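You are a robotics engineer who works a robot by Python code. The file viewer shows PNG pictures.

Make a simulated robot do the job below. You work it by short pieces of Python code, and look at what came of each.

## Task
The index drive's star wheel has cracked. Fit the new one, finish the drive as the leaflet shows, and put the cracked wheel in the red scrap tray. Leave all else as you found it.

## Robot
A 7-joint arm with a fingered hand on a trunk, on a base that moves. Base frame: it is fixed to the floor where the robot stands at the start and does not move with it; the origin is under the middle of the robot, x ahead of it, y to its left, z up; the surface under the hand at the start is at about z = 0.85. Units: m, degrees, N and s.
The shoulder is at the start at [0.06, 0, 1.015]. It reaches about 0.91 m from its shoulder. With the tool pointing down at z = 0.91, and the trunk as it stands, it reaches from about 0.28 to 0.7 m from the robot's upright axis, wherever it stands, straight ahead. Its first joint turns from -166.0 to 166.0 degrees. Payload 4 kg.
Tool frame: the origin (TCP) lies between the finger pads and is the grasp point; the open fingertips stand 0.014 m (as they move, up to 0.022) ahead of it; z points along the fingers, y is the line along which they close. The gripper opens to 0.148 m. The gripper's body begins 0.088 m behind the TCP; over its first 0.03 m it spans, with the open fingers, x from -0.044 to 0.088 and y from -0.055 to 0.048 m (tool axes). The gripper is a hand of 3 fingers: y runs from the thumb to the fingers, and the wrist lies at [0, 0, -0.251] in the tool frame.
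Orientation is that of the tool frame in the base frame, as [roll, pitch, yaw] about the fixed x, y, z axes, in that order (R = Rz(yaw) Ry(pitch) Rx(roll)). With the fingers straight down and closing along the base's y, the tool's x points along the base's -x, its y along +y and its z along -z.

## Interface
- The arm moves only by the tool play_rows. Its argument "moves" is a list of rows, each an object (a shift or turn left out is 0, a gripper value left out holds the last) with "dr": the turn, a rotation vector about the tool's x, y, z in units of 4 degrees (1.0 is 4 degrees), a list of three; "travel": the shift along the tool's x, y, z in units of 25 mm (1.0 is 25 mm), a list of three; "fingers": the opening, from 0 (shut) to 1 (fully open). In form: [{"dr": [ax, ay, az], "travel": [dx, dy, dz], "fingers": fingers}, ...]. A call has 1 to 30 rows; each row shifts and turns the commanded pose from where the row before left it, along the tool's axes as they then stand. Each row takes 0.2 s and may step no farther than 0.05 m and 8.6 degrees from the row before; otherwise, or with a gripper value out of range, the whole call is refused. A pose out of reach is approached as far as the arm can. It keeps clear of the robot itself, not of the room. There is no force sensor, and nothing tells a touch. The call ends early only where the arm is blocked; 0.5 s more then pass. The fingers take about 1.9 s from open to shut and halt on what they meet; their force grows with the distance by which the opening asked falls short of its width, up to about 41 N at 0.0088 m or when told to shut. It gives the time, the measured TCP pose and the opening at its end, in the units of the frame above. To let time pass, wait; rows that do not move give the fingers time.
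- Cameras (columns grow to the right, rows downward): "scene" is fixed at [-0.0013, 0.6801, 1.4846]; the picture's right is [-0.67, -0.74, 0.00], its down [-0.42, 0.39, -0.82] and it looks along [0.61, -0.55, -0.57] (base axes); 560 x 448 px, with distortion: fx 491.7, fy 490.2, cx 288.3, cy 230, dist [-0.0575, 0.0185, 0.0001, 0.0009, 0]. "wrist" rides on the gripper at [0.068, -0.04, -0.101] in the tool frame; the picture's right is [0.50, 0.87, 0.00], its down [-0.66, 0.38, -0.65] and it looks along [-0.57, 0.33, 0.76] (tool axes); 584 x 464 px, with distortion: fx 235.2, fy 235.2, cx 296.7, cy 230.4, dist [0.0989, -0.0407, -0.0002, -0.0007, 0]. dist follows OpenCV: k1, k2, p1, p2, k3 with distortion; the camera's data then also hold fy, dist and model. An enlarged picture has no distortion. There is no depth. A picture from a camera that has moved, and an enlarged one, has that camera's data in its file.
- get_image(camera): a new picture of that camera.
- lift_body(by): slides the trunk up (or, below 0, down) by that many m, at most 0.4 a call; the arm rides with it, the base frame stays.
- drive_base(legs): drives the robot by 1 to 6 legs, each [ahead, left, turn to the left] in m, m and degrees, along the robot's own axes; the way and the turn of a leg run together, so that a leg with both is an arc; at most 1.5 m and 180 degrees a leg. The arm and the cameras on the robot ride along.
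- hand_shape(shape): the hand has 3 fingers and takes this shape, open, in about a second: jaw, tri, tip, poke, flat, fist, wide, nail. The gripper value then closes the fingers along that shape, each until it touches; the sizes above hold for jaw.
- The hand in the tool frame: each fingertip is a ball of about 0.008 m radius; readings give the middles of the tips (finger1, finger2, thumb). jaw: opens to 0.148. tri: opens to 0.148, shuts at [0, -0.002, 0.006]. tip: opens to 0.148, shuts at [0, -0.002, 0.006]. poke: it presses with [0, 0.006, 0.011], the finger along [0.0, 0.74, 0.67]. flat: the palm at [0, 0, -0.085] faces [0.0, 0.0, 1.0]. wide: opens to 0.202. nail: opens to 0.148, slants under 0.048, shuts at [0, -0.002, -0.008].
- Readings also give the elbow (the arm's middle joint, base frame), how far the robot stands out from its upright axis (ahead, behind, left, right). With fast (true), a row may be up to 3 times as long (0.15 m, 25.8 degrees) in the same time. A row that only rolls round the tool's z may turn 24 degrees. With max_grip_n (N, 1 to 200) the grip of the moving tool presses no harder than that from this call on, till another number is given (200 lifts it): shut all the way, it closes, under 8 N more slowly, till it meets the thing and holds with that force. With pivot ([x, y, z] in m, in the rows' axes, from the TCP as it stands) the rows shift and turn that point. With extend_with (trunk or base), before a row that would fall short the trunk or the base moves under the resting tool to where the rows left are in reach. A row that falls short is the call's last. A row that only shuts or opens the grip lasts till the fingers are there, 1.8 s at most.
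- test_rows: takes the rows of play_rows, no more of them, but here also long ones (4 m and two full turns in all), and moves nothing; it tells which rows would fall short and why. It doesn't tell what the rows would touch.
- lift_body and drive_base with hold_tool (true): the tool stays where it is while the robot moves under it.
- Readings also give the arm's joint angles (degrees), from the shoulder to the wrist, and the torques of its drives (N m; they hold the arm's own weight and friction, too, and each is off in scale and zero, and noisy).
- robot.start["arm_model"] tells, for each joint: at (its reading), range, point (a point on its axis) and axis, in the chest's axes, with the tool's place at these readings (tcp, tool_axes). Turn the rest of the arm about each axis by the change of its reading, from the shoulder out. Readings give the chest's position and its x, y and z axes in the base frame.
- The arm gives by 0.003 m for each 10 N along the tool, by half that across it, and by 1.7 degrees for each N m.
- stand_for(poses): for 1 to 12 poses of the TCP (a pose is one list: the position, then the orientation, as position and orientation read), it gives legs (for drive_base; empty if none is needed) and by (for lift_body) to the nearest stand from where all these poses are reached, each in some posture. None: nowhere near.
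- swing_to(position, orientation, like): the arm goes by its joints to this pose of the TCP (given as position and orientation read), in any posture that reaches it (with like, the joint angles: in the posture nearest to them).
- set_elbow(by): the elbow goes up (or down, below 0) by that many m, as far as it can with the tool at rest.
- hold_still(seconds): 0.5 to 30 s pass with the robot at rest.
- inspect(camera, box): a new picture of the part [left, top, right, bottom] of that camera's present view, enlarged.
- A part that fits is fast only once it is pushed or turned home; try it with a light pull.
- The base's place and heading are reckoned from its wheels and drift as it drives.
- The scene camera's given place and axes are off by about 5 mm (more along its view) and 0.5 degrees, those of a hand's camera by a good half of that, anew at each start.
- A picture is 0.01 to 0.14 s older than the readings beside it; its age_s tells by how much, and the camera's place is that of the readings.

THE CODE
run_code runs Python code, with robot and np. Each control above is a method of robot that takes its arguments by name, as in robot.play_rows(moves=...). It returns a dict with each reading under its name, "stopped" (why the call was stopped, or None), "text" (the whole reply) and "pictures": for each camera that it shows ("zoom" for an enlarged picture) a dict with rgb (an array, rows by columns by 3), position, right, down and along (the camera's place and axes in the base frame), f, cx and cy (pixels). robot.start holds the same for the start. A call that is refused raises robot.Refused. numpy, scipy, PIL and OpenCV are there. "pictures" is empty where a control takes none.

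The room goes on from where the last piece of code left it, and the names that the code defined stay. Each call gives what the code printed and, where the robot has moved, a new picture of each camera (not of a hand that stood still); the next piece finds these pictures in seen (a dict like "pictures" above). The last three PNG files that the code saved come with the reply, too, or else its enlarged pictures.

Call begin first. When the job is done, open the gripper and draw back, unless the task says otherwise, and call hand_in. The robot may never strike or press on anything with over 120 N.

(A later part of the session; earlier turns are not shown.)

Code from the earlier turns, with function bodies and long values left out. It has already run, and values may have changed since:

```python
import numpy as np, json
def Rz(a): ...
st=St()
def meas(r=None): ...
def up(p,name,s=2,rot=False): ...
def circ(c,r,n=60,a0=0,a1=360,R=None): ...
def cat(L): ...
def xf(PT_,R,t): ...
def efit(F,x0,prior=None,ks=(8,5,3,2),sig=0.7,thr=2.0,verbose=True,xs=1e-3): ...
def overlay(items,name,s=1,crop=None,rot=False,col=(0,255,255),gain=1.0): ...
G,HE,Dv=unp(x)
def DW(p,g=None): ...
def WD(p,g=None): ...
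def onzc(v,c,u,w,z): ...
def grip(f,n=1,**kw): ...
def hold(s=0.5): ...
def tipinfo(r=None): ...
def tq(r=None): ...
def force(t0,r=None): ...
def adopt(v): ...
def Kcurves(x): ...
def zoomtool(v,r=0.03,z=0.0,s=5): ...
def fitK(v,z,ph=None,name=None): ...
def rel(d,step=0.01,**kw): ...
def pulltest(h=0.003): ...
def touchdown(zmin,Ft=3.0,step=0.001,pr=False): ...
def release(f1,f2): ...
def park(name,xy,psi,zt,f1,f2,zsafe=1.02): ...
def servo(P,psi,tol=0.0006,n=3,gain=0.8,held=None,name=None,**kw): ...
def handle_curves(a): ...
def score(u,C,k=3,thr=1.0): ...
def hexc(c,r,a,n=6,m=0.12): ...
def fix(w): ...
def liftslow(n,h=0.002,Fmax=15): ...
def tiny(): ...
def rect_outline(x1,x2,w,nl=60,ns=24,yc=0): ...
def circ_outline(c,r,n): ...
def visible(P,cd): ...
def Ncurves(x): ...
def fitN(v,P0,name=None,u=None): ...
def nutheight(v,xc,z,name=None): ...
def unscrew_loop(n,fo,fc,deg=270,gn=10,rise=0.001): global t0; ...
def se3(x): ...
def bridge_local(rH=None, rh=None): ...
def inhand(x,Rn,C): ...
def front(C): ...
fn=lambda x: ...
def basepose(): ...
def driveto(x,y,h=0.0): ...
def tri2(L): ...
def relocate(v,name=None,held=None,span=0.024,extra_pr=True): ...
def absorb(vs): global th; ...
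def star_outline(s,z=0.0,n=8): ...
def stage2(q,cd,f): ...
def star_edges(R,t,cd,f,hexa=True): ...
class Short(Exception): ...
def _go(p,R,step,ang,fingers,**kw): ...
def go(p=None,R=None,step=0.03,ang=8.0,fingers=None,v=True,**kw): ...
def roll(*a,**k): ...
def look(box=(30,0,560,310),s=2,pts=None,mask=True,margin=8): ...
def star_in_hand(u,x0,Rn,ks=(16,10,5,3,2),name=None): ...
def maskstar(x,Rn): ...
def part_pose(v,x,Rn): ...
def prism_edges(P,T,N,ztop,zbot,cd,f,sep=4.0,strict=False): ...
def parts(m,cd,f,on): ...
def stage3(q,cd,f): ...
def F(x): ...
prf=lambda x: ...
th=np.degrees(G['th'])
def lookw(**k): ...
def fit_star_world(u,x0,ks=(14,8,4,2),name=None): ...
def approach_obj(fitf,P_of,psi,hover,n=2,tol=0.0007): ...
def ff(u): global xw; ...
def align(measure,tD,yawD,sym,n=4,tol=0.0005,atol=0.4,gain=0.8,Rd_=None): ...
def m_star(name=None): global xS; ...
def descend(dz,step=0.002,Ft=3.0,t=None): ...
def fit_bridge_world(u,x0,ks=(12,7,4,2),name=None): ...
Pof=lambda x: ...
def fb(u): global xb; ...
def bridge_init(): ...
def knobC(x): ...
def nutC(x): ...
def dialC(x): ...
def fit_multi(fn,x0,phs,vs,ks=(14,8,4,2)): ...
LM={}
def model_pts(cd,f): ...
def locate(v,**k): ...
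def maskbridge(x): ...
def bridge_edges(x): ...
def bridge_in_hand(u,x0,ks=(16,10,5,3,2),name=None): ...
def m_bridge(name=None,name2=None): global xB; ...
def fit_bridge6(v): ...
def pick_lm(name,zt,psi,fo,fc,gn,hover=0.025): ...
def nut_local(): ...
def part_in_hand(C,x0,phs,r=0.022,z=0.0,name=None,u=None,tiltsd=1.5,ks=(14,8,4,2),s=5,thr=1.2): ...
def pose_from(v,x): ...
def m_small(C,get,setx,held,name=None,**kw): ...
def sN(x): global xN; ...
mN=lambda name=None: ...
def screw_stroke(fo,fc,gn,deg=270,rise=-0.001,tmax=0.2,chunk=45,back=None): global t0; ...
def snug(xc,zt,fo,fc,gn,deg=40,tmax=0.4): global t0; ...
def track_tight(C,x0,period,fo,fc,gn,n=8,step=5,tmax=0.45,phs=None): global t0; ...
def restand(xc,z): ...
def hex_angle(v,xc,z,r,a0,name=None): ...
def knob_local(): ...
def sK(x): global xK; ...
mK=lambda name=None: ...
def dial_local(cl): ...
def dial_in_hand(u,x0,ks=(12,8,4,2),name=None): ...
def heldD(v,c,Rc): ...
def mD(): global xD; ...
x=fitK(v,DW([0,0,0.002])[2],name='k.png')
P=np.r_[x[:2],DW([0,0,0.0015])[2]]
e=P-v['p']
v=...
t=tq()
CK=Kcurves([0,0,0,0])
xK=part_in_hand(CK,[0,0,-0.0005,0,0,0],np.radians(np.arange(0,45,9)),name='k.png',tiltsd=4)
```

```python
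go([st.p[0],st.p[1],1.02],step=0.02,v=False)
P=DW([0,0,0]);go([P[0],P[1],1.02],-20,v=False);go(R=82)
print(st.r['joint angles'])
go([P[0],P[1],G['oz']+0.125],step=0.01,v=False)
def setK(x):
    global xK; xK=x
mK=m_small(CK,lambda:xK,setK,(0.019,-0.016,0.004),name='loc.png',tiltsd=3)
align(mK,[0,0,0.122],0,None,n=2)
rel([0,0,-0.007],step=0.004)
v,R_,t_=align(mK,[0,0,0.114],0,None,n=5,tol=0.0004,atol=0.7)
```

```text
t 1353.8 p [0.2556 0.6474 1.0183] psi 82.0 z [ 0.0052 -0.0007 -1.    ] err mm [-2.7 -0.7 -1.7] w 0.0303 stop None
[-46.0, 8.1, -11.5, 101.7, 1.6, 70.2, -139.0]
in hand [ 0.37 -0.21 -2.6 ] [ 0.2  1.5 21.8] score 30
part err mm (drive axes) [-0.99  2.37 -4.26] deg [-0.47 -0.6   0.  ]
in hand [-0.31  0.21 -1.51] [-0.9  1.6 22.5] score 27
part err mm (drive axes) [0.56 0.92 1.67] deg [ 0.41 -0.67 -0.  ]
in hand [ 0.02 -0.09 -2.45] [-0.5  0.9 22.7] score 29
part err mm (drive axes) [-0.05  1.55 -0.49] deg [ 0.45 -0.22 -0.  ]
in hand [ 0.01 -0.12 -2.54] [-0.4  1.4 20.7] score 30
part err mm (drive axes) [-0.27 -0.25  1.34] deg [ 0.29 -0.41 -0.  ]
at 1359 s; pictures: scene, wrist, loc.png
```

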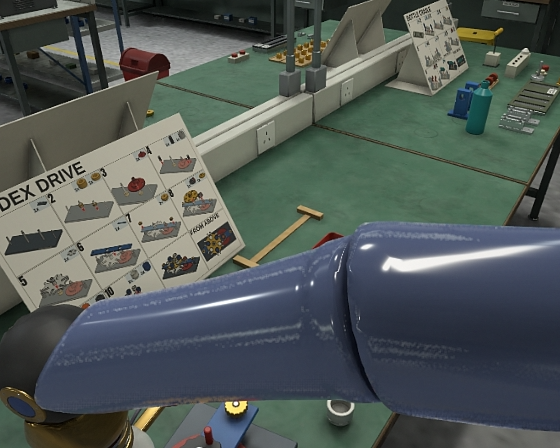

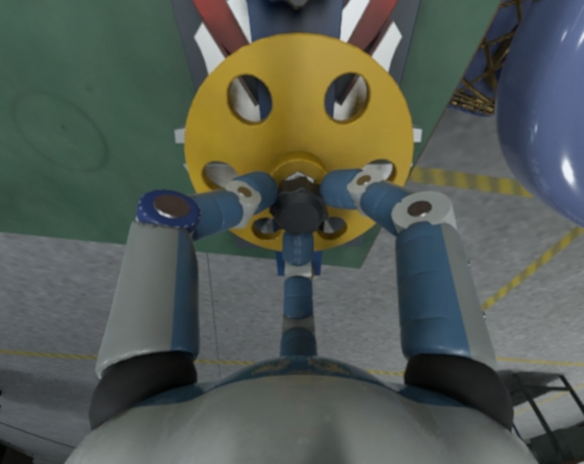

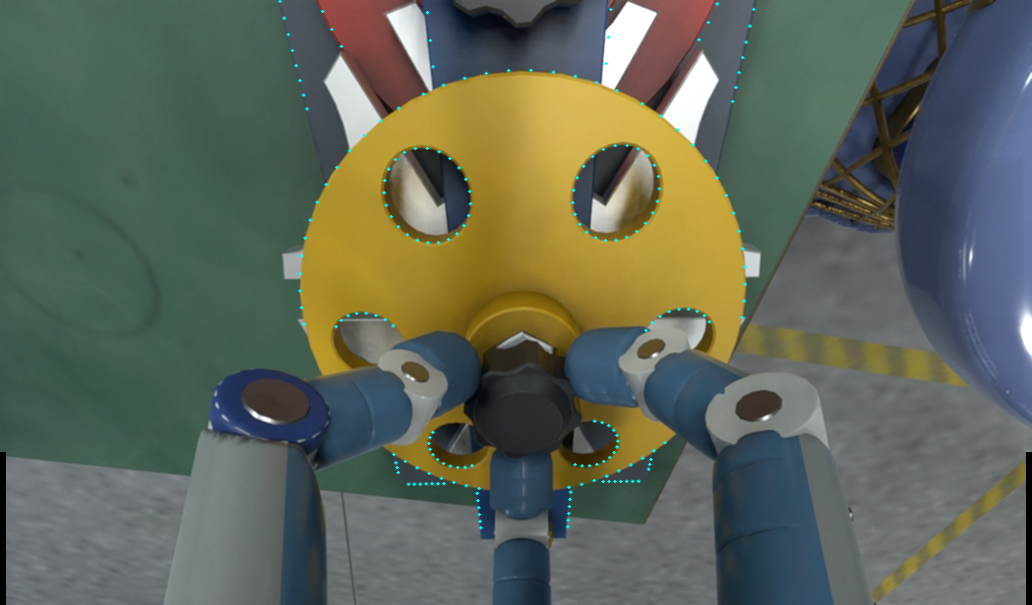

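```python
ok=descend(0.010,step=0.001,Ft=2.5);print(ok)
hold();v,R_,t_=mK();print(WD(t_),WD(v['p']),R_[:,2])
xK=part_in_hand(CK,xK,[None],name='k.png',tiltsd=4,ks=(6,4,2))
```

```text
0.9724 [0.259  0.6472 0.9741] [ 0.  -0.1  0. ] 0.0305
   0.9714 [0.2581 0.6483 0.9732] [ 0.2  0.2 -0.8] 0.0305
   0.9704 [0.2581 0.6483 0.9732] [ 0.  -0.1  0.1] 0.0305
   0.9694 [0.2591 0.6476 0.9721] [-2.1 -0.9 -0.3] 0.0308
   0.9684 [0.2601 0.6465 0.9696] [-0.4 -0.8 -0.4] 0.0308
   0.9674 [0.2581 0.6469 0.969 ] [-0.8 -0.6 -1. ] 0.0309
   0.9664 [0.2591 0.6473 0.9673] [-0.8 -0.6 -2.9] 0.0309
   0.9654 [0.2591 0.6473 0.9673] [-1.1 -1.  -2.5] 0.0309
   0.9644 [0.259  0.6472 0.9669] [ 0.3 -0.1  0.3] 0.0309
True
in hand [ 0.3   0.04 -2.97] [-0.3  1.1 21.5] score 32
[0.0008 0.0003 0.1056] [0.0006 0.0004 0.1026] [ 0.0094 -0.002   1.    ]
in hand [ 0.3   0.03 -3.02] [-0.2  1.3 21.6] score 31
at 1363 s; pictures: scene, wrist, loc.png, k.png
```

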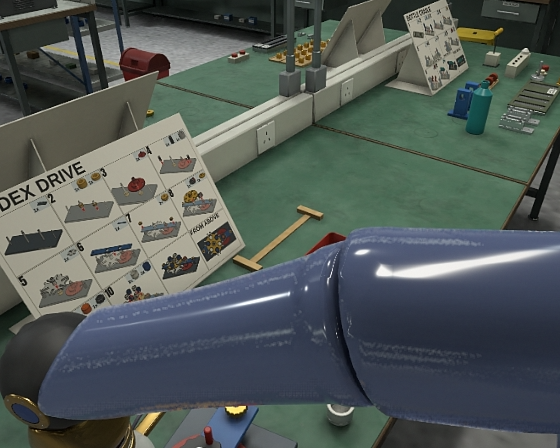

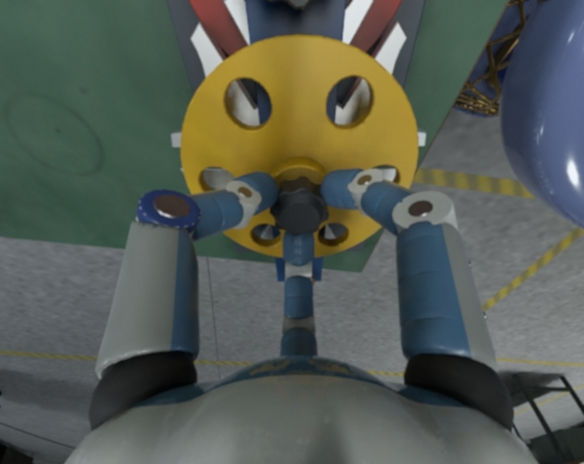

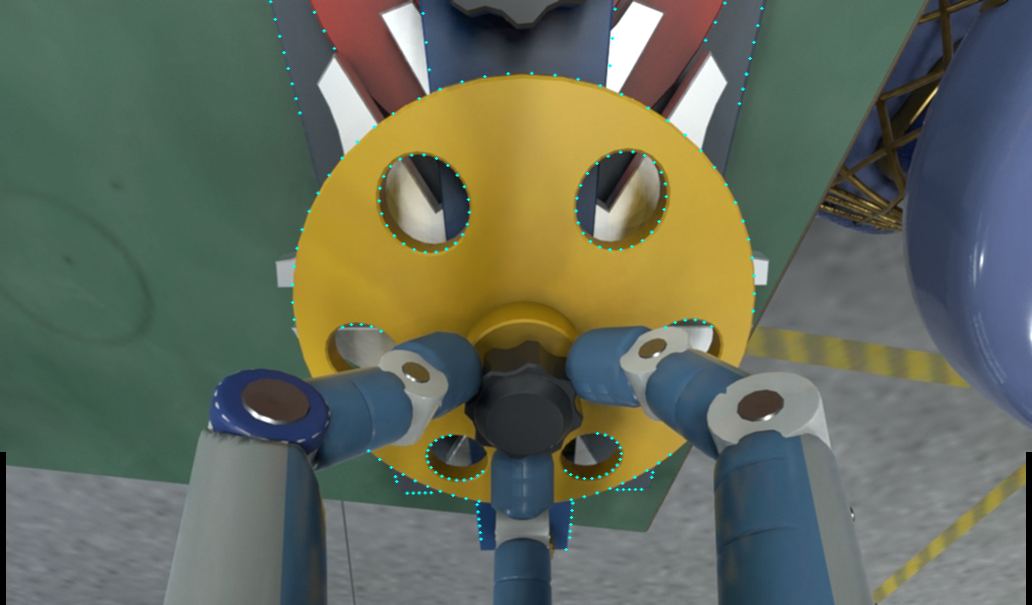

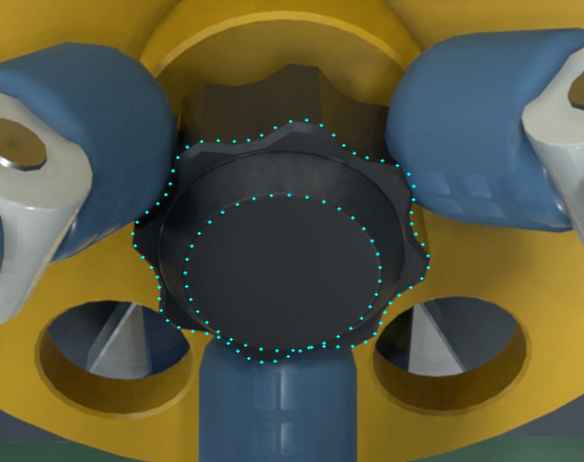

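```python
t0=descend.t
rel([0,0,-0.001]);print(np.round(force(t0),1))
T=[]
for i in range(6):
    roll(-45,rise=(-0.0005 if i in(1,4) else 0),per=9);T.append(tq()[6]);print(T[-1],meas()[0],np.round(force(t0),1),tipinfo())
    if T[-1]>0.25: break
hold();v,R_,t_=mK();print(WD(t_),WD(v['p']),R_[:,2],st.r['joint angles'])
pulltest(0.004);rel([0,0,-0.002])
```

```text
[-1.4 -1.6  5. ]
0.06 [0.2587 0.6482 0.9666] [ 1.4 -0.   4.2] w 0.0316 r [23.5 22.5 21.4] z [4.8 5.1 4.9]
0.05 [0.2576 0.6484 0.9664] [0.6 0.3 3.6] w 0.0315 r [22.  22.7 22.9] z [4.9 4.6 5.1]
0.06 [0.2577 0.6487 0.9661] [ 2.4 -0.9  4.5] w 0.0315 r [22.  22.7 22.9] z [4.9 4.6 5.1]
-0.01 [0.2581 0.6483 0.9661] [-2.3 -2.2  5.4] w 0.0311 r [22.4 22.9 22.9] z [5.9 4.9 5.1]
0.01 [0.2581 0.6482 0.966 ] [-4.1 -1.5  5.2] w 0.0310 r [22.4 22.9 21.5] z [5.9 4.9 5.4]
0.05 [0.2598 0.649  0.9659] [-3.7 -1.4  7.6] w 0.0305 r [22.1 22.3 21.5] z [6.8 6.1 5.4]
in hand [-0.53  0.33 -3.37] [ 0.   1.1 21.2] score 29
[0.0008 0.0003 0.1046] [0.0008 0.0009 0.1012] [0.015  0.0003 0.9999] [-82.1, 18.5, -55.7, 106.5, 16.8, 64.2, 117.5]
pull: F -10.5 dz 0.5 w 0.0305 r [21.6 22.3 21.5] z [5.8 6.1 5.4]
at 1374 s; pictures: scene, wrist, loc.png
```

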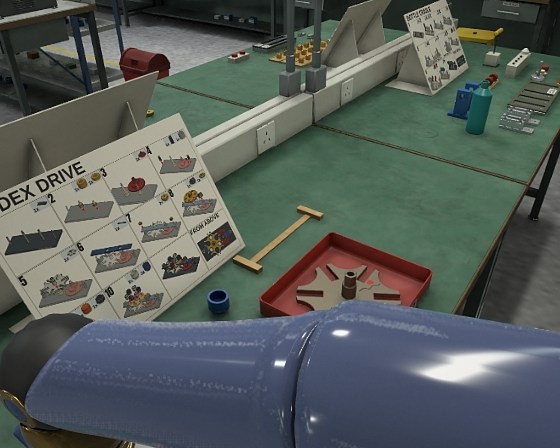

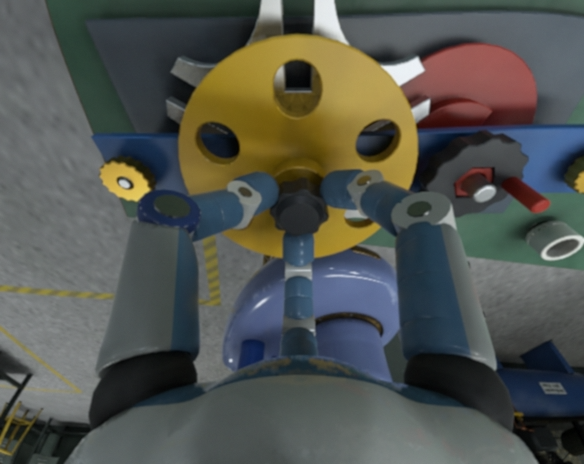

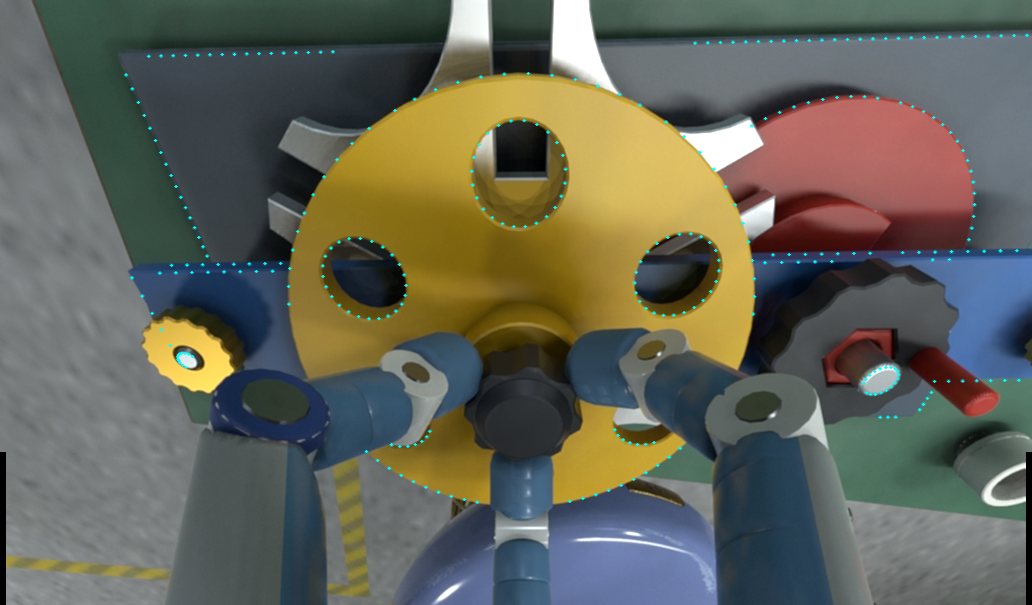

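```python
totK=270;zt=0.1046
print(st.r['elbow'] if 'elbow' in st.r else [k for k in st.r])
grip(0.33);hold();roll(270,per=22.5);print(st.r['joint angles'])
def strokeK(zt,deg=270,gn=10,tmax=0.2):
    global t0
    v=restand(0,zt-0.002);hold()
    t0=tq();grip(0.26);hold();grip(0,max_grip_n=gn);hold()
    n=int(round(deg/45));T=[]
    for i in range(n):
        roll(-deg/n,rise=(-0.0005 if i in(1,4) else 0),per=9);T.append(tq()[6])
        if T[-1]>tmax: break
    hold();v,R_,t_=mK();print('T',T,'top',WD(t_),np.round(force(t0),1),tipinfo(),st.r['joint angles'])
    a=(i+1)*deg/n;grip(0.33);hold();roll(a,per=22.5)
    return a,T[-1]>tmax
def mK():
    global xK
    xK=part_in_hand(CK,np.r_[0,0,-0.002,0,0,0],np.radians(np.arange(0,45,9)),ks=(8,4,2),tiltsd=2)
    v=locate(look(),held=(0.019,-0.016,0.004),pr=False,name='loc.png');return (v,*pose_from(v,xK))
for k in range(2):
    a,tt=strokeK(zt);totK+=a;zt-=a/360*0.00125;print(totK,zt)
    if tt: break
```

```text
[-0.0258, 0.5389, 1.3257]
[-49.1, 11.9, -15.3, 106.6, 3.1, 62.1, -140.3]
in hand [ 0.45 -0.73 -3.15] [-0.1  0.  23.1] score 32
T [np.float64(0.04), np.float64(0.02), np.float64(0.06), np.float64(0.02), np.float64(0.02), np.float64(0.0)] top [0.0008 0.0006 0.1039] [-1.8  0.3  2.1] w 0.0302 r [21.7 22.2 22.1] z [5.2 5.3 5.2] [-80.7, 16.9, -53.4, 107.4, 15.4, 63.1, 118.6]
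540.0 0.1036625
in hand [ 0.67 -1.1  -2.26] [-0.3 -0.1 24.5] score 34
T [np.float64(-0.01), np.float64(-0.02), np.float64(0.0), np.float64(0.04), np.float64(-0.02), np.float64(0.01)] top [0.0008 0.0005 0.103 ] [-1.   2.4  0.9] w 0.0289 r [22.8 21.6 23.2] z [6.6 4.7 5.9] [-80.6, 16.7, -53.2, 107.5, 14.9, 63.0, 119.1]
810.0 0.10272500000000001
at 1414 s; pictures: scene, wrist, loc.png
```

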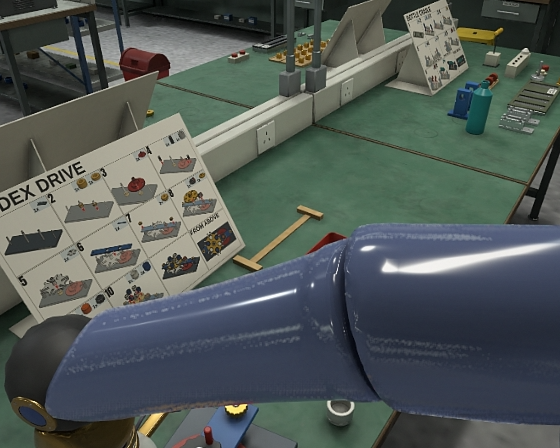

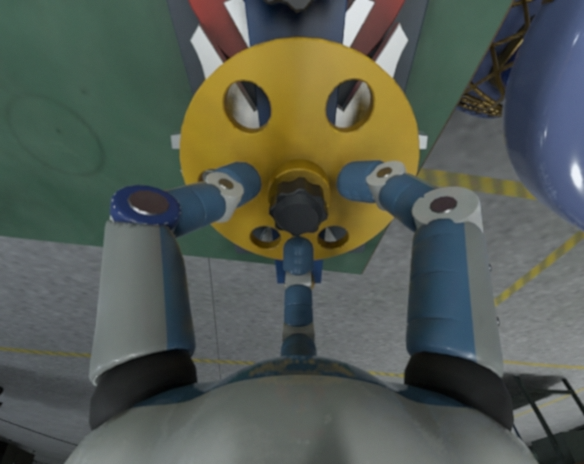

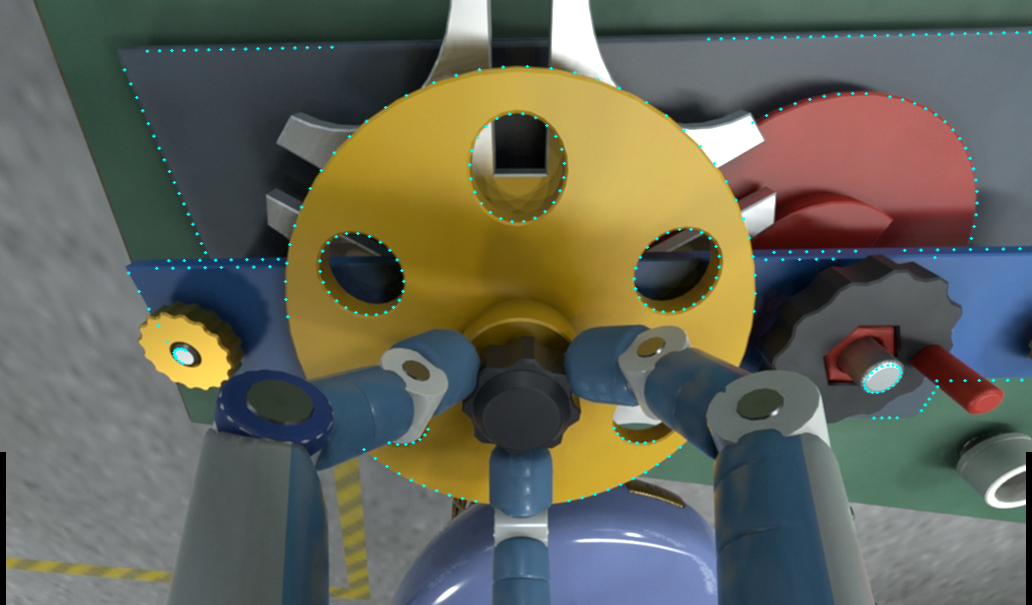

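```python
for k in range(3):
    a,tt=strokeK(zt,tmax=0.15);totK+=a;zt-=a/360*0.00125;print(totK,zt)
    if tt: break
```

```text
in hand [ 0.47  0.04 -2.66] [-0.3  0.2 26. ] score 33
T [np.float64(-0.01), np.float64(0.01), np.float64(0.0), np.float64(0.02), np.float64(-0.05), np.float64(0.03)] top [0.0008 0.0009 0.1021] [-3.1 -4.2  2.8] w 0.0291 r [22.6 22.4 22.3] z [6.5 4.6 4.4] [-81.0, 16.9, -53.4, 107.5, 15.1, 62.7, 119.5]
1080.0 0.10178750000000002
in hand [ 0.61  0.13 -2.85] [ 0.5  0.1 25.3] score 34
T [np.float64(0.05), np.float64(0.0), np.float64(0.05), np.float64(0.06), np.float64(0.05), np.float64(-0.01)] top [0.0008 0.0008 0.1014] [-4.5 -2.5  0.5] w 0.0275 r [22.5 21.1 22.3] z [6.2 5.2 6.3] [-80.4, 17.2, -52.8, 107.3, 15.1, 62.9, 119.3]
1350.0 0.10085000000000002
in hand [ 0.15 -0.44 -2.98] [-0.5 -0.2 35.7] score 38
T [np.float64(0.03), np.float64(0.2)] top [0.0006 0.0004 0.1004] [0.4 0.8 0.4] w 0.0292 r [22.  21.7 21.5] z [5.9 4.9 6.8] [-57.8, 12.5, -25.5, 107.4, 6.0, 61.3, -53.0]
1440.0 0.10053750000000003
at 1462 s; pictures: scene, wrist, loc.png
```

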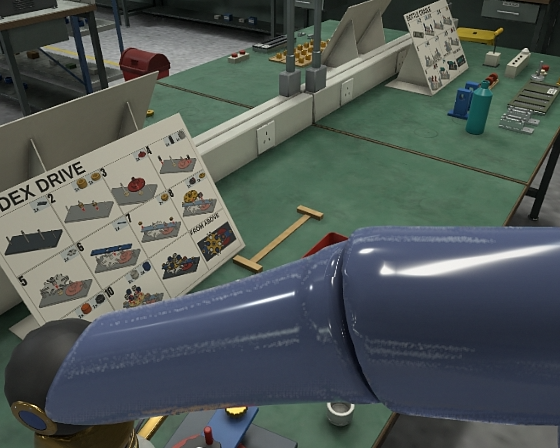

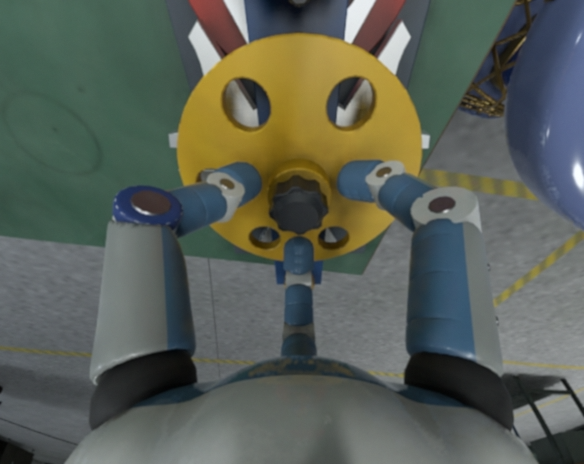

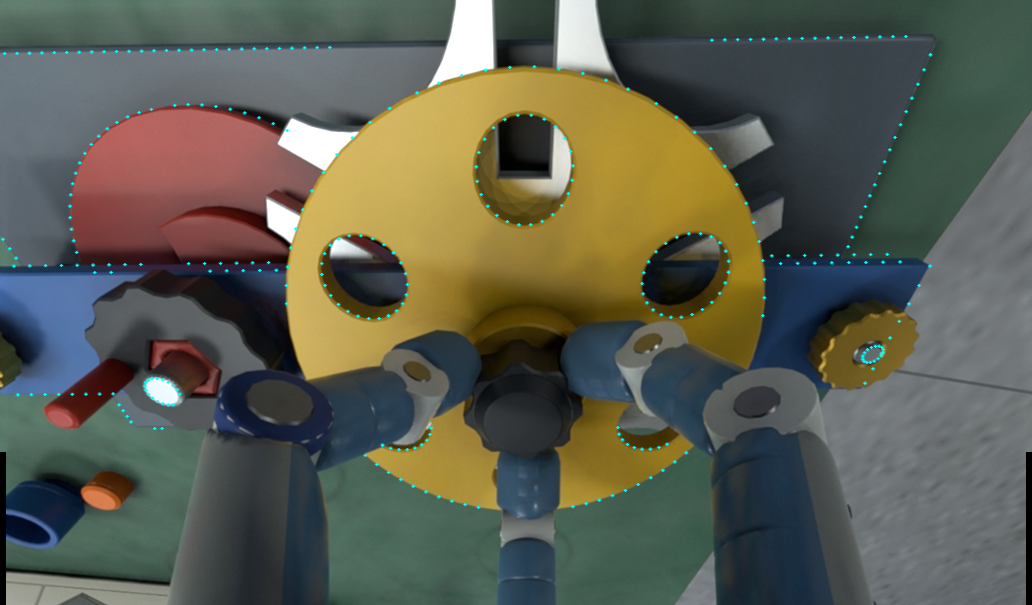

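```python
roll(-90,per=22.5)
v=restand(0,0.0985);hold()
track_tight(CK,np.r_[0,0,-0.002,0,0,0],45,0.33,0.26,18,n=8,step=5,tmax=0.38)
v=locate(look(),pr=False);x=fitK(v,DW([0,0,0.1002])[2],name='k.png')
```

```text
w 0.0287 r [21.4 22.9 22.1] z [4.6 5.9 5.6]
in hand [-0.58  0.12 -1.63] [-0.4 -0.5 -9.7] score 35
in hand [ 0.12 -0.52 -1.9 ] [-0.7 -0.  -4.6] score 36
   hand 5  part -0.0  torque 0.14 [ 2.2 -2.  -2.9] w 0.0287 r [21.3 20.8 22.1] z [5.  5.4 5.6]
in hand [ 0.13 -0.46 -1.77] [-1.  -0.1 -3. ] score 36
   hand 10  part 3.3  torque 0.22 [ 2.9 -2.3 -5.4] w 0.0289 r [21.3 20.8 22.1] z [5.  5.4 5.6]
in hand [-0.25  0.01 -1.64] [-0.7  0.2 -3.5] score 31
   hand 15  part 8.9  torque 0.30 [ 2.  -1.4 -4.9] w 0.0291 r [22.7 21.4 20.1] z [4.4 6.4 5.2]
in hand [-0.52  0.19 -1.81] [-0.9  0.2 -4.5] score 32
   hand 20  part 14.8  torque 0.32 [ 1.9 -1.2 -2.7] w 0.0290 r [21.3 21.4 20.1] z [4.4 6.4 5.2]
in hand [-0.24  0.27 -1.77] [-0.4  0.2 -0. ] score 34
   hand 25  part 15.3  torque 0.53 [ 1.6 -1.5 -2.5] w 0.0290 r [21.9 22.  20.1] z [5.1 6.2 5.2]
K [0.0006 0.0003 0.1005] phase 12.562703962805493 score 64
at 1476 s; pictures: scene, wrist, k.png
```

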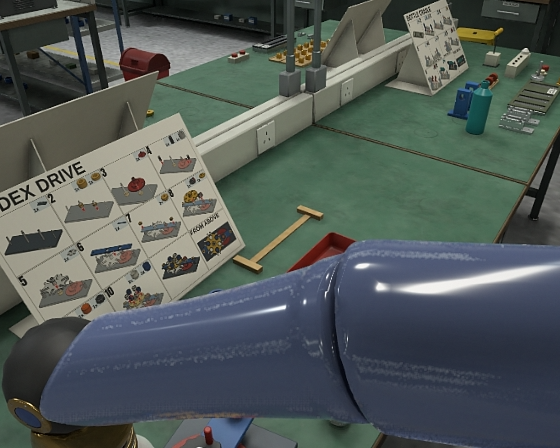

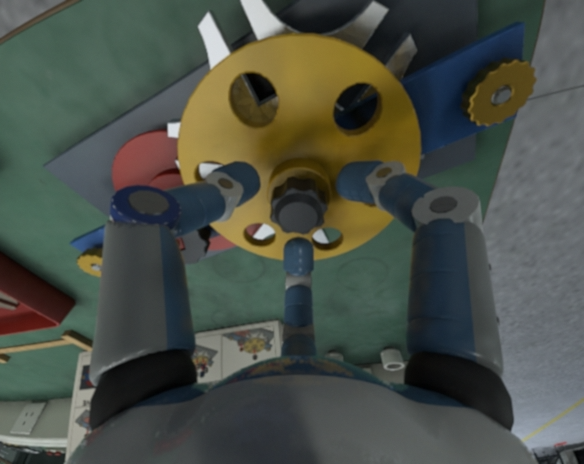

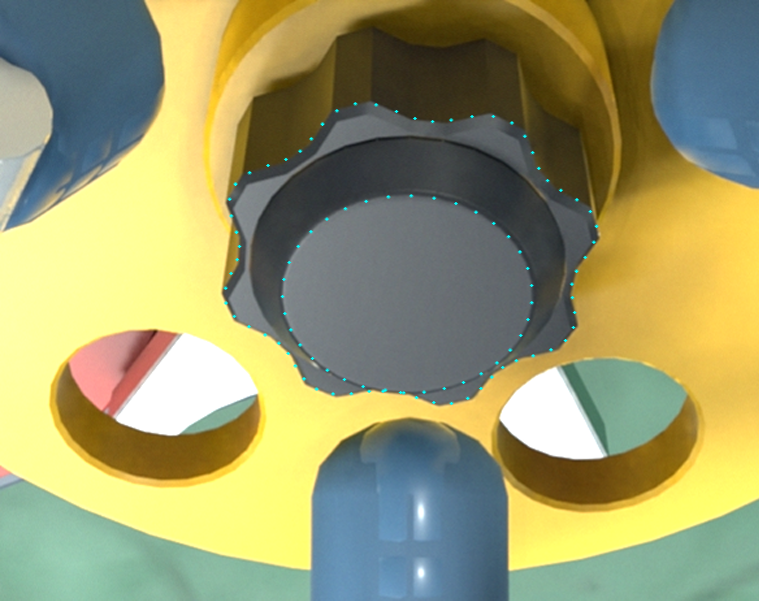

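```python
st.on['K']=True
go(st.p+[0,0,0.02],step=0.006,v=False);go([st.p[0],st.p[1],1.03],v=False)
# finger gaps at psi+90, psi+210 (camera), psi-30 ; blue cup lies at drive azimuth ~11 deg from the cap
P=DW([0.265,0.136,0]);psiO=th+11+30
print(psiO, P)
go([P[0],P[1],1.03],psiO,fingers=0.26)
go([P[0],P[1],G['oz']+0.05],step=0.015)
hold();v=locate(look(),name='loc.png');u=zoomtool(v,0.05,-0.05,s=3);up(u,'z.png',1)
```

```text
-26.67726234096854 [0.4848 0.4544 0.8643]
t 1480.4 p [0.4853 0.4555 1.0326] psi -26.5 z [-0.      0.0039 -1.    ] err mm [0.6 1.  2.5] w 0.039 stop None
t 1482.5 p [0.4835 0.4548 0.9162] psi -26.5 z [ 0.0008  0.0016 -1.    ] err mm [-1.2  0.3  1.8] w 0.039 stop None
edges 12/144, med |r| 0.11 px
seen-read [-1.6 -0.7 -0.2] [-0.01  0.02  0.03] sd [0.52 1.12 1.19] | seen-cmd [-2.71 -0.82  1.98] [ 0.03 -0.12  0.22]
at 1483 s; pictures: scene, wrist, loc.png, z.png
```

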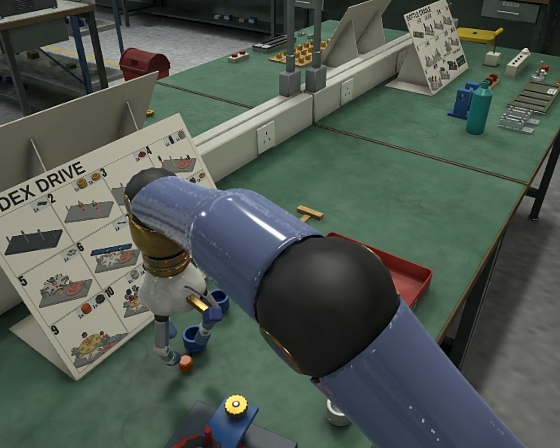

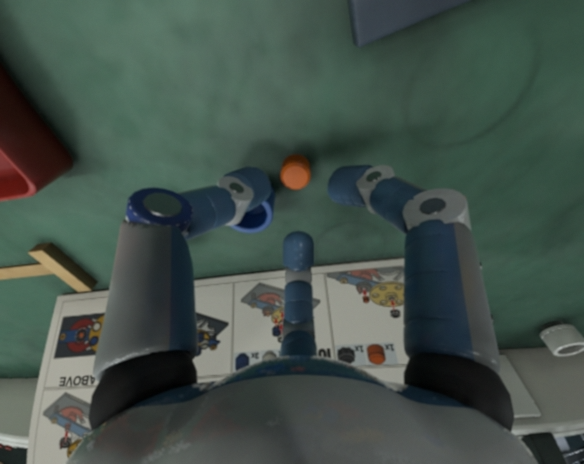

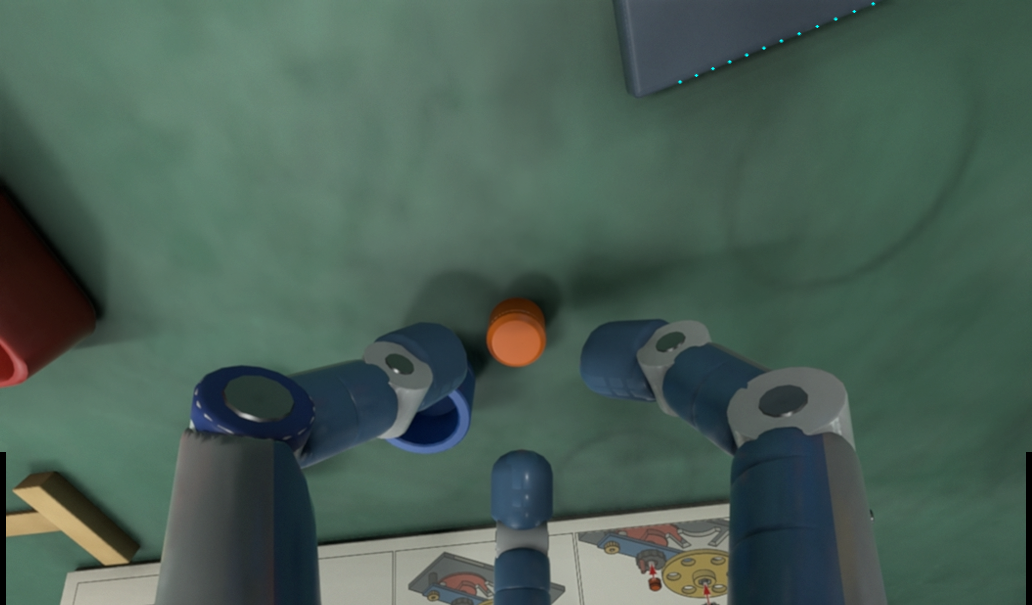

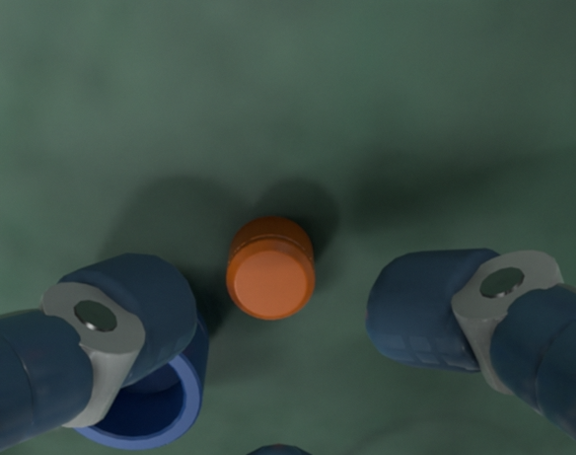

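```python
hold();uA=lookw(pts=[DW([0.265+a,0.136+b,z]) for a in(-0.03,0.07) for b in(-0.03,0.04) for z in(-0.014,0.02)],s=4)
rel(Rz(th)@[-0.035,0.0,0.01],step=0.015);hold()
uB=lookw(pts=[DW([0.265+a,0.136+b,z]) for a in(-0.03,0.07) for b in(-0.03,0.04) for z in(-0.014,0.02)],s=4)
up(uA,'a.png',1);up(uB,'b.png',1)
```

```text
at 1485 s; pictures: scene, wrist, a.png, b.png
```

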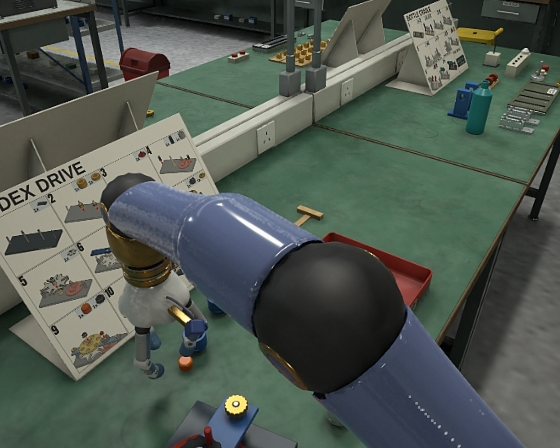

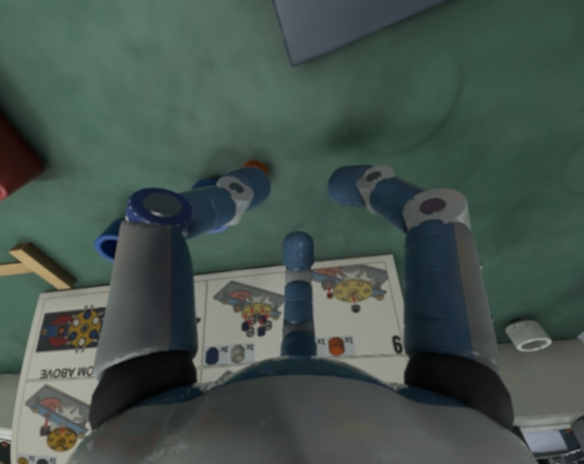

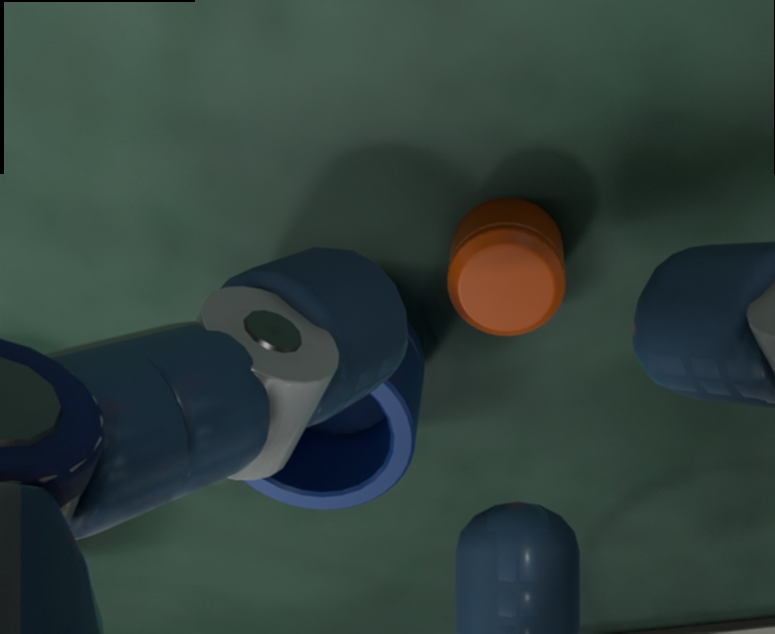

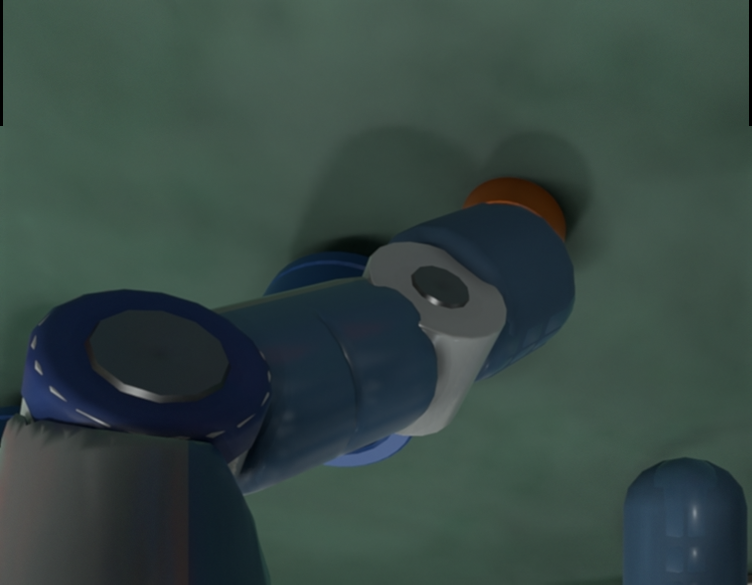

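```python
go(DW([0.29,0.165,0.065]),step=0.02,v=False);hold()
uB=lookw(pts=[DW([0.265+a,0.136+b,z]) for a in(-0.03,0.07) for b in(-0.03,0.04) for z in(-0.014,0.02)],s=4)
up(uB,'b.png',1)
print(WD(onzc(uA,uA['cam'],506,289,0.8502+0.016)))
```

```text
[0.2681 0.1377 0.0019]
at 1487 s; pictures: scene, wrist, b.png
```

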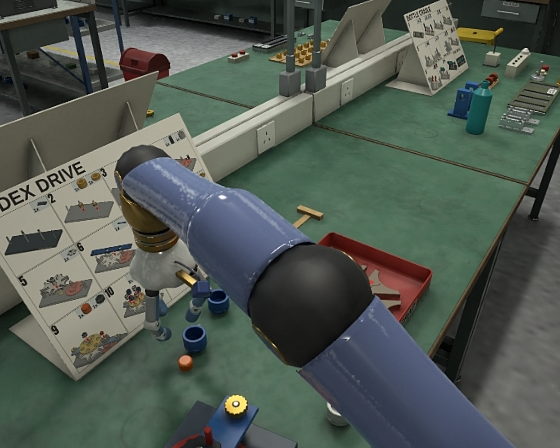

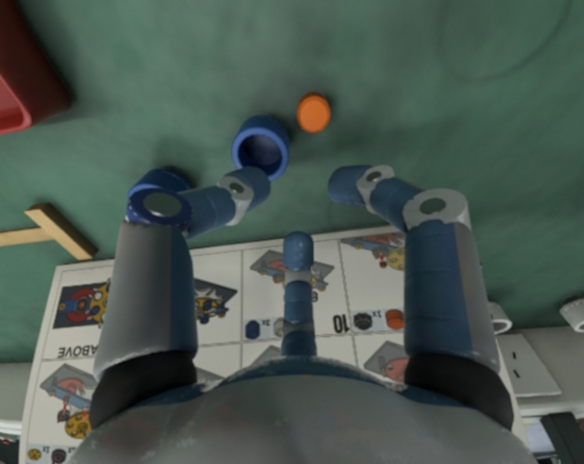

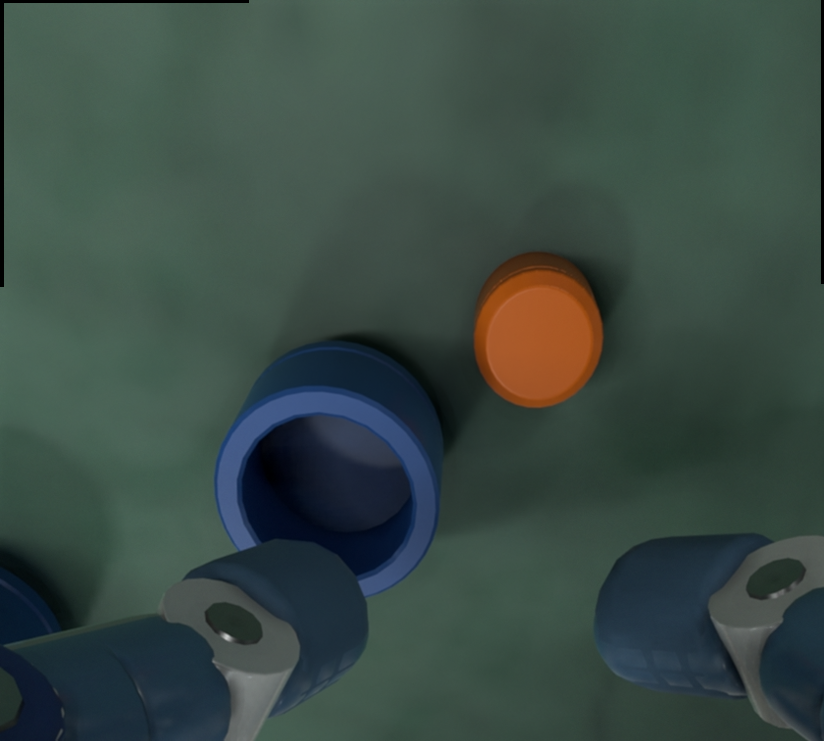

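```python
p0=tri2([(uA,uA['cam'],506,289),(uB,uB['cam'],538,343)]);print(WD(p0))
def Oc(x): return cat([circ(x[:3],x[3],40),circ(np.array(x[:3])-[0,0,x[5]],x[4],40)])
xo=efit(lambda x:[(u,*u['cam'],*Oc(x)) for u in(uA,uB)],[*p0,0.0092,0.011,0.0015],ks=(6,4,2),thr=1.0)
print(WD(xo[:3]),xo[3:]*1e3,efit.sd*1e3)
p1=onzc(uB,uB['cam'],327,495,0.8502+0.034)
def Cc(x): return cat([circ(x[:3],x[3],60),circ(x[:3],x[4],60)])
xc=efit(lambda x:[(u,*u['cam'],*Cc(x)) for u in(uA,uB)],[*p1,0.0175,0.014],ks=(14,8,4,2),thr=1.0)
print(WD(xc[:3]),xc[3:]*1e3,efit.sd*1e3)
for u,n in((uA,'a.png'),(uB,'b.png')): overlay([(u,*u['cam'],np.vstack([Oc(xo)[0],Cc(xc)[0]]))],n,1.3,gain=1.5)
```

```text
[0.2684 0.1366 0.0033]
edges 121/160, med |r| 0.55 px
[0.269  0.1372 0.0033] [ 9.4296 10.8946  3.9693] [0.0668 0.0267 0.1885 0.027  0.0246 0.1177]
edges 111/240, med |r| 0.47 px
[0.3084 0.1435 0.021 ] [17.8797 14.0896] [0.1442 0.0472 0.2724 0.0496 0.0409]
at 1487 s; pictures: a.png, b.png
```

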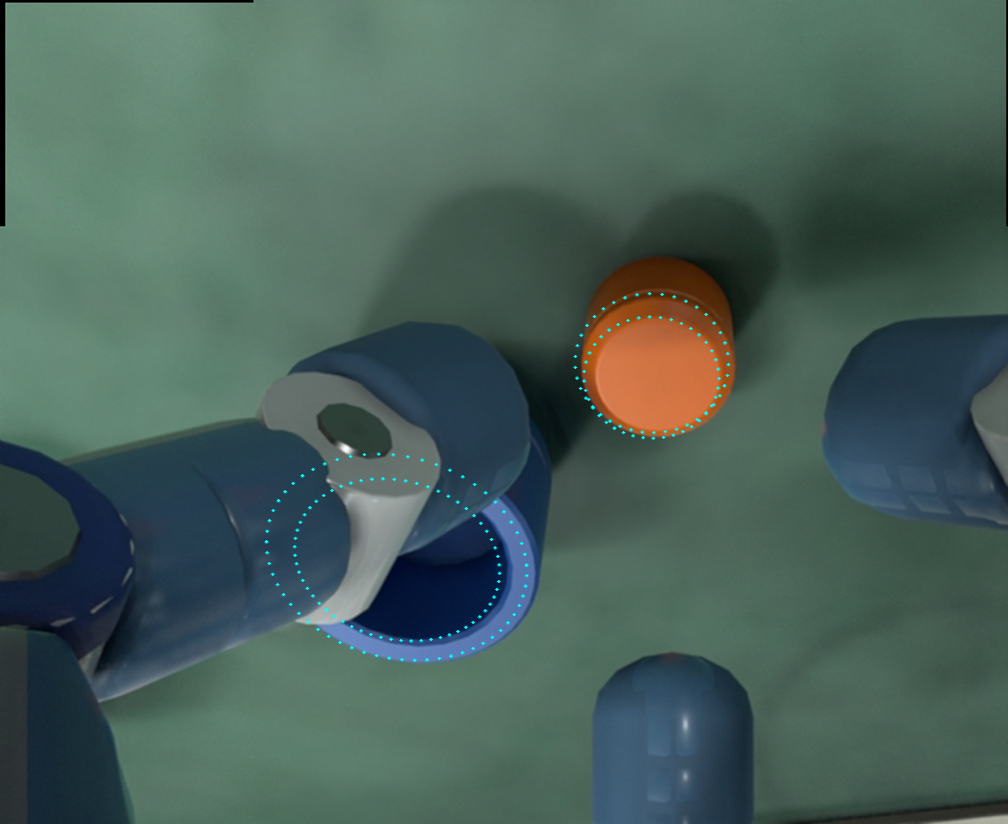

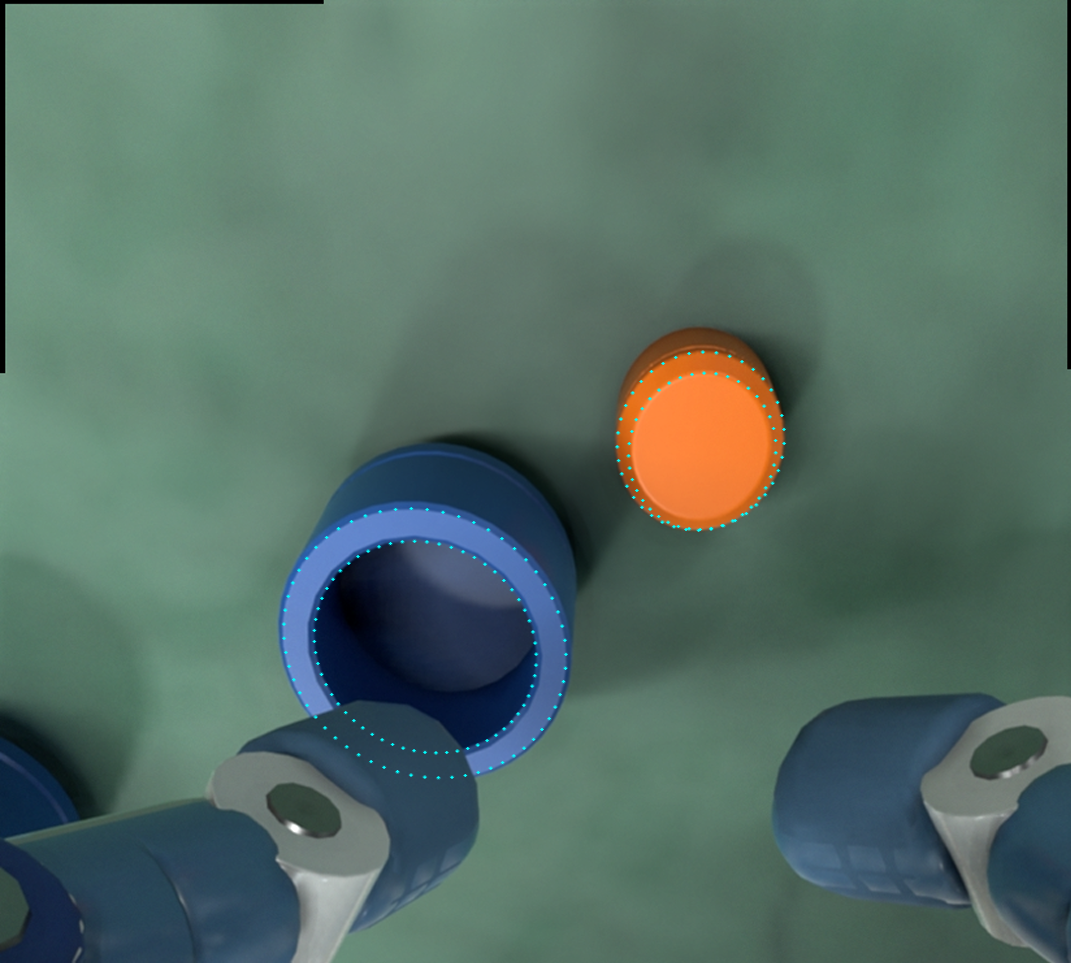

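```python
CO=cat([circ([0,0,0],0.0093,40),circ([0,0,-0.004],0.0109,40)])
ZB=G['oz']-0.0141
def fitO(u,name='k.png'):
    global xo
    w=lookw(pts=[xo[:3]+[a,b,0] for a in(-0.018,0.018) for b in(-0.018,0.018)],s=5)
    F=lambda x:[(w,*w['cam'],*xf(CO,np.eye(3),np.array(x[:3])))]
    xo=efit(F,xo[:3],lambda x:[(x[2]-ZB-0.0174)/0.0005],ks=(14,8,4,2),thr=1.0)
    overlay([(w,*w['cam'],F(xo)[0][3])],name,1.3,gain=1.5);print('cap',WD(xo));return xo
psiO=th+9+30
go([xo[0],xo[1],st.p[2]],psiO,fingers=0.22,v=False);go([xo[0],xo[1],ZB+0.06],step=0.01,v=False)
x,u=approach_obj(fitO,lambda x:np.r_[x[:2],ZB+0.0156],psiO,0.038,n=2)
```

```text
edges 58/80, med |r| 0.53 px
cap [0.2689 0.1391 0.0038]
err [-1.  -0.7 -7. ]
edges 57/80, med |r| 0.43 px
cap [0.2698 0.139  0.0029]
err [ 1.4 -0.2 -0. ]
edges 57/80, med |r| 0.29 px
cap [0.269  0.139  0.0033]
err [ 0.1 -0.3 -0.4]
at 1491 s; pictures: scene, wrist, k.png
```

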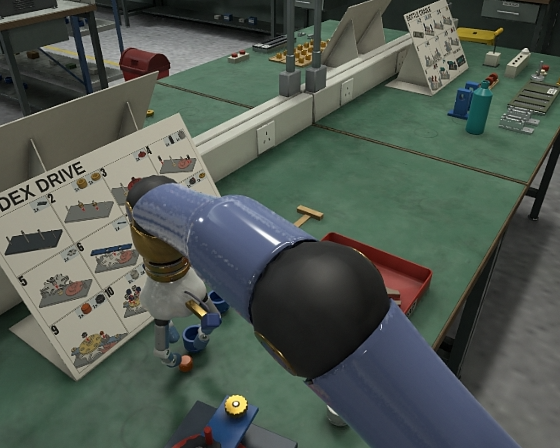

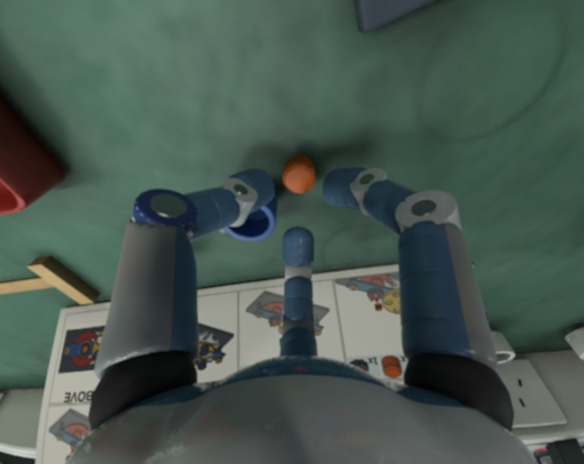

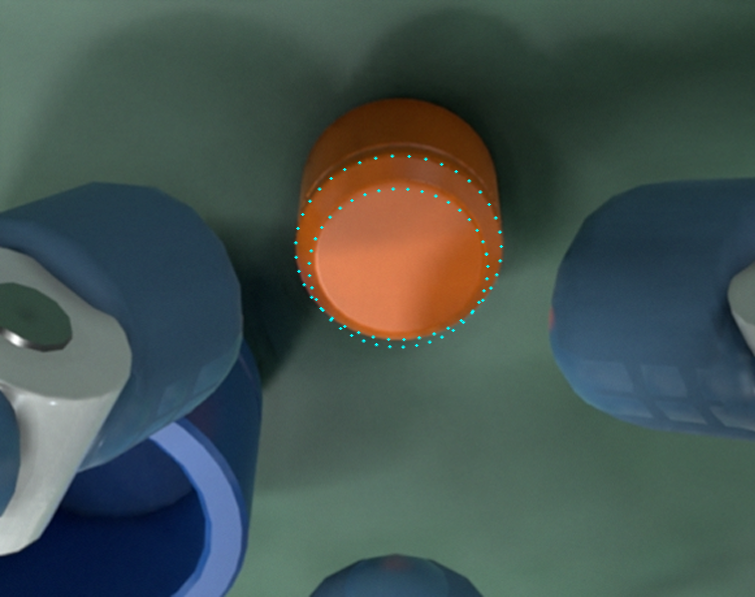

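```python
t=tq()
for i in range(4): rel([0,0,-0.006],step=0.006);print(np.round(force(t),1),WD(meas()[0]))
hold();w=lookw(pts=[xo[:3]+[a,b,z] for a in(-0.018,0.018) for b in(-0.018,0.018) for z in(0,-0.017)],s=6);up(w,'z.png',1.3)
u=lookw(pts=[DW([0.3084+a,0.1435+b,0.021]) for a in(-0.03,0.03) for b in(-0.03,0.03)],s=4);up(u,'c.png',1)
```

```text
[ 0.1  0.1 -0.2] [0.2683 0.1377 0.0321]
[-0.4 -0.2  0.9] [0.268  0.1373 0.027 ]
[ 0.2 -0.1  0. ] [0.2685 0.1381 0.0218]
[-1.  -0.2  0.5] [0.2693 0.1374 0.0151]
at 1494 s; pictures: scene, wrist, z.png, c.png
```

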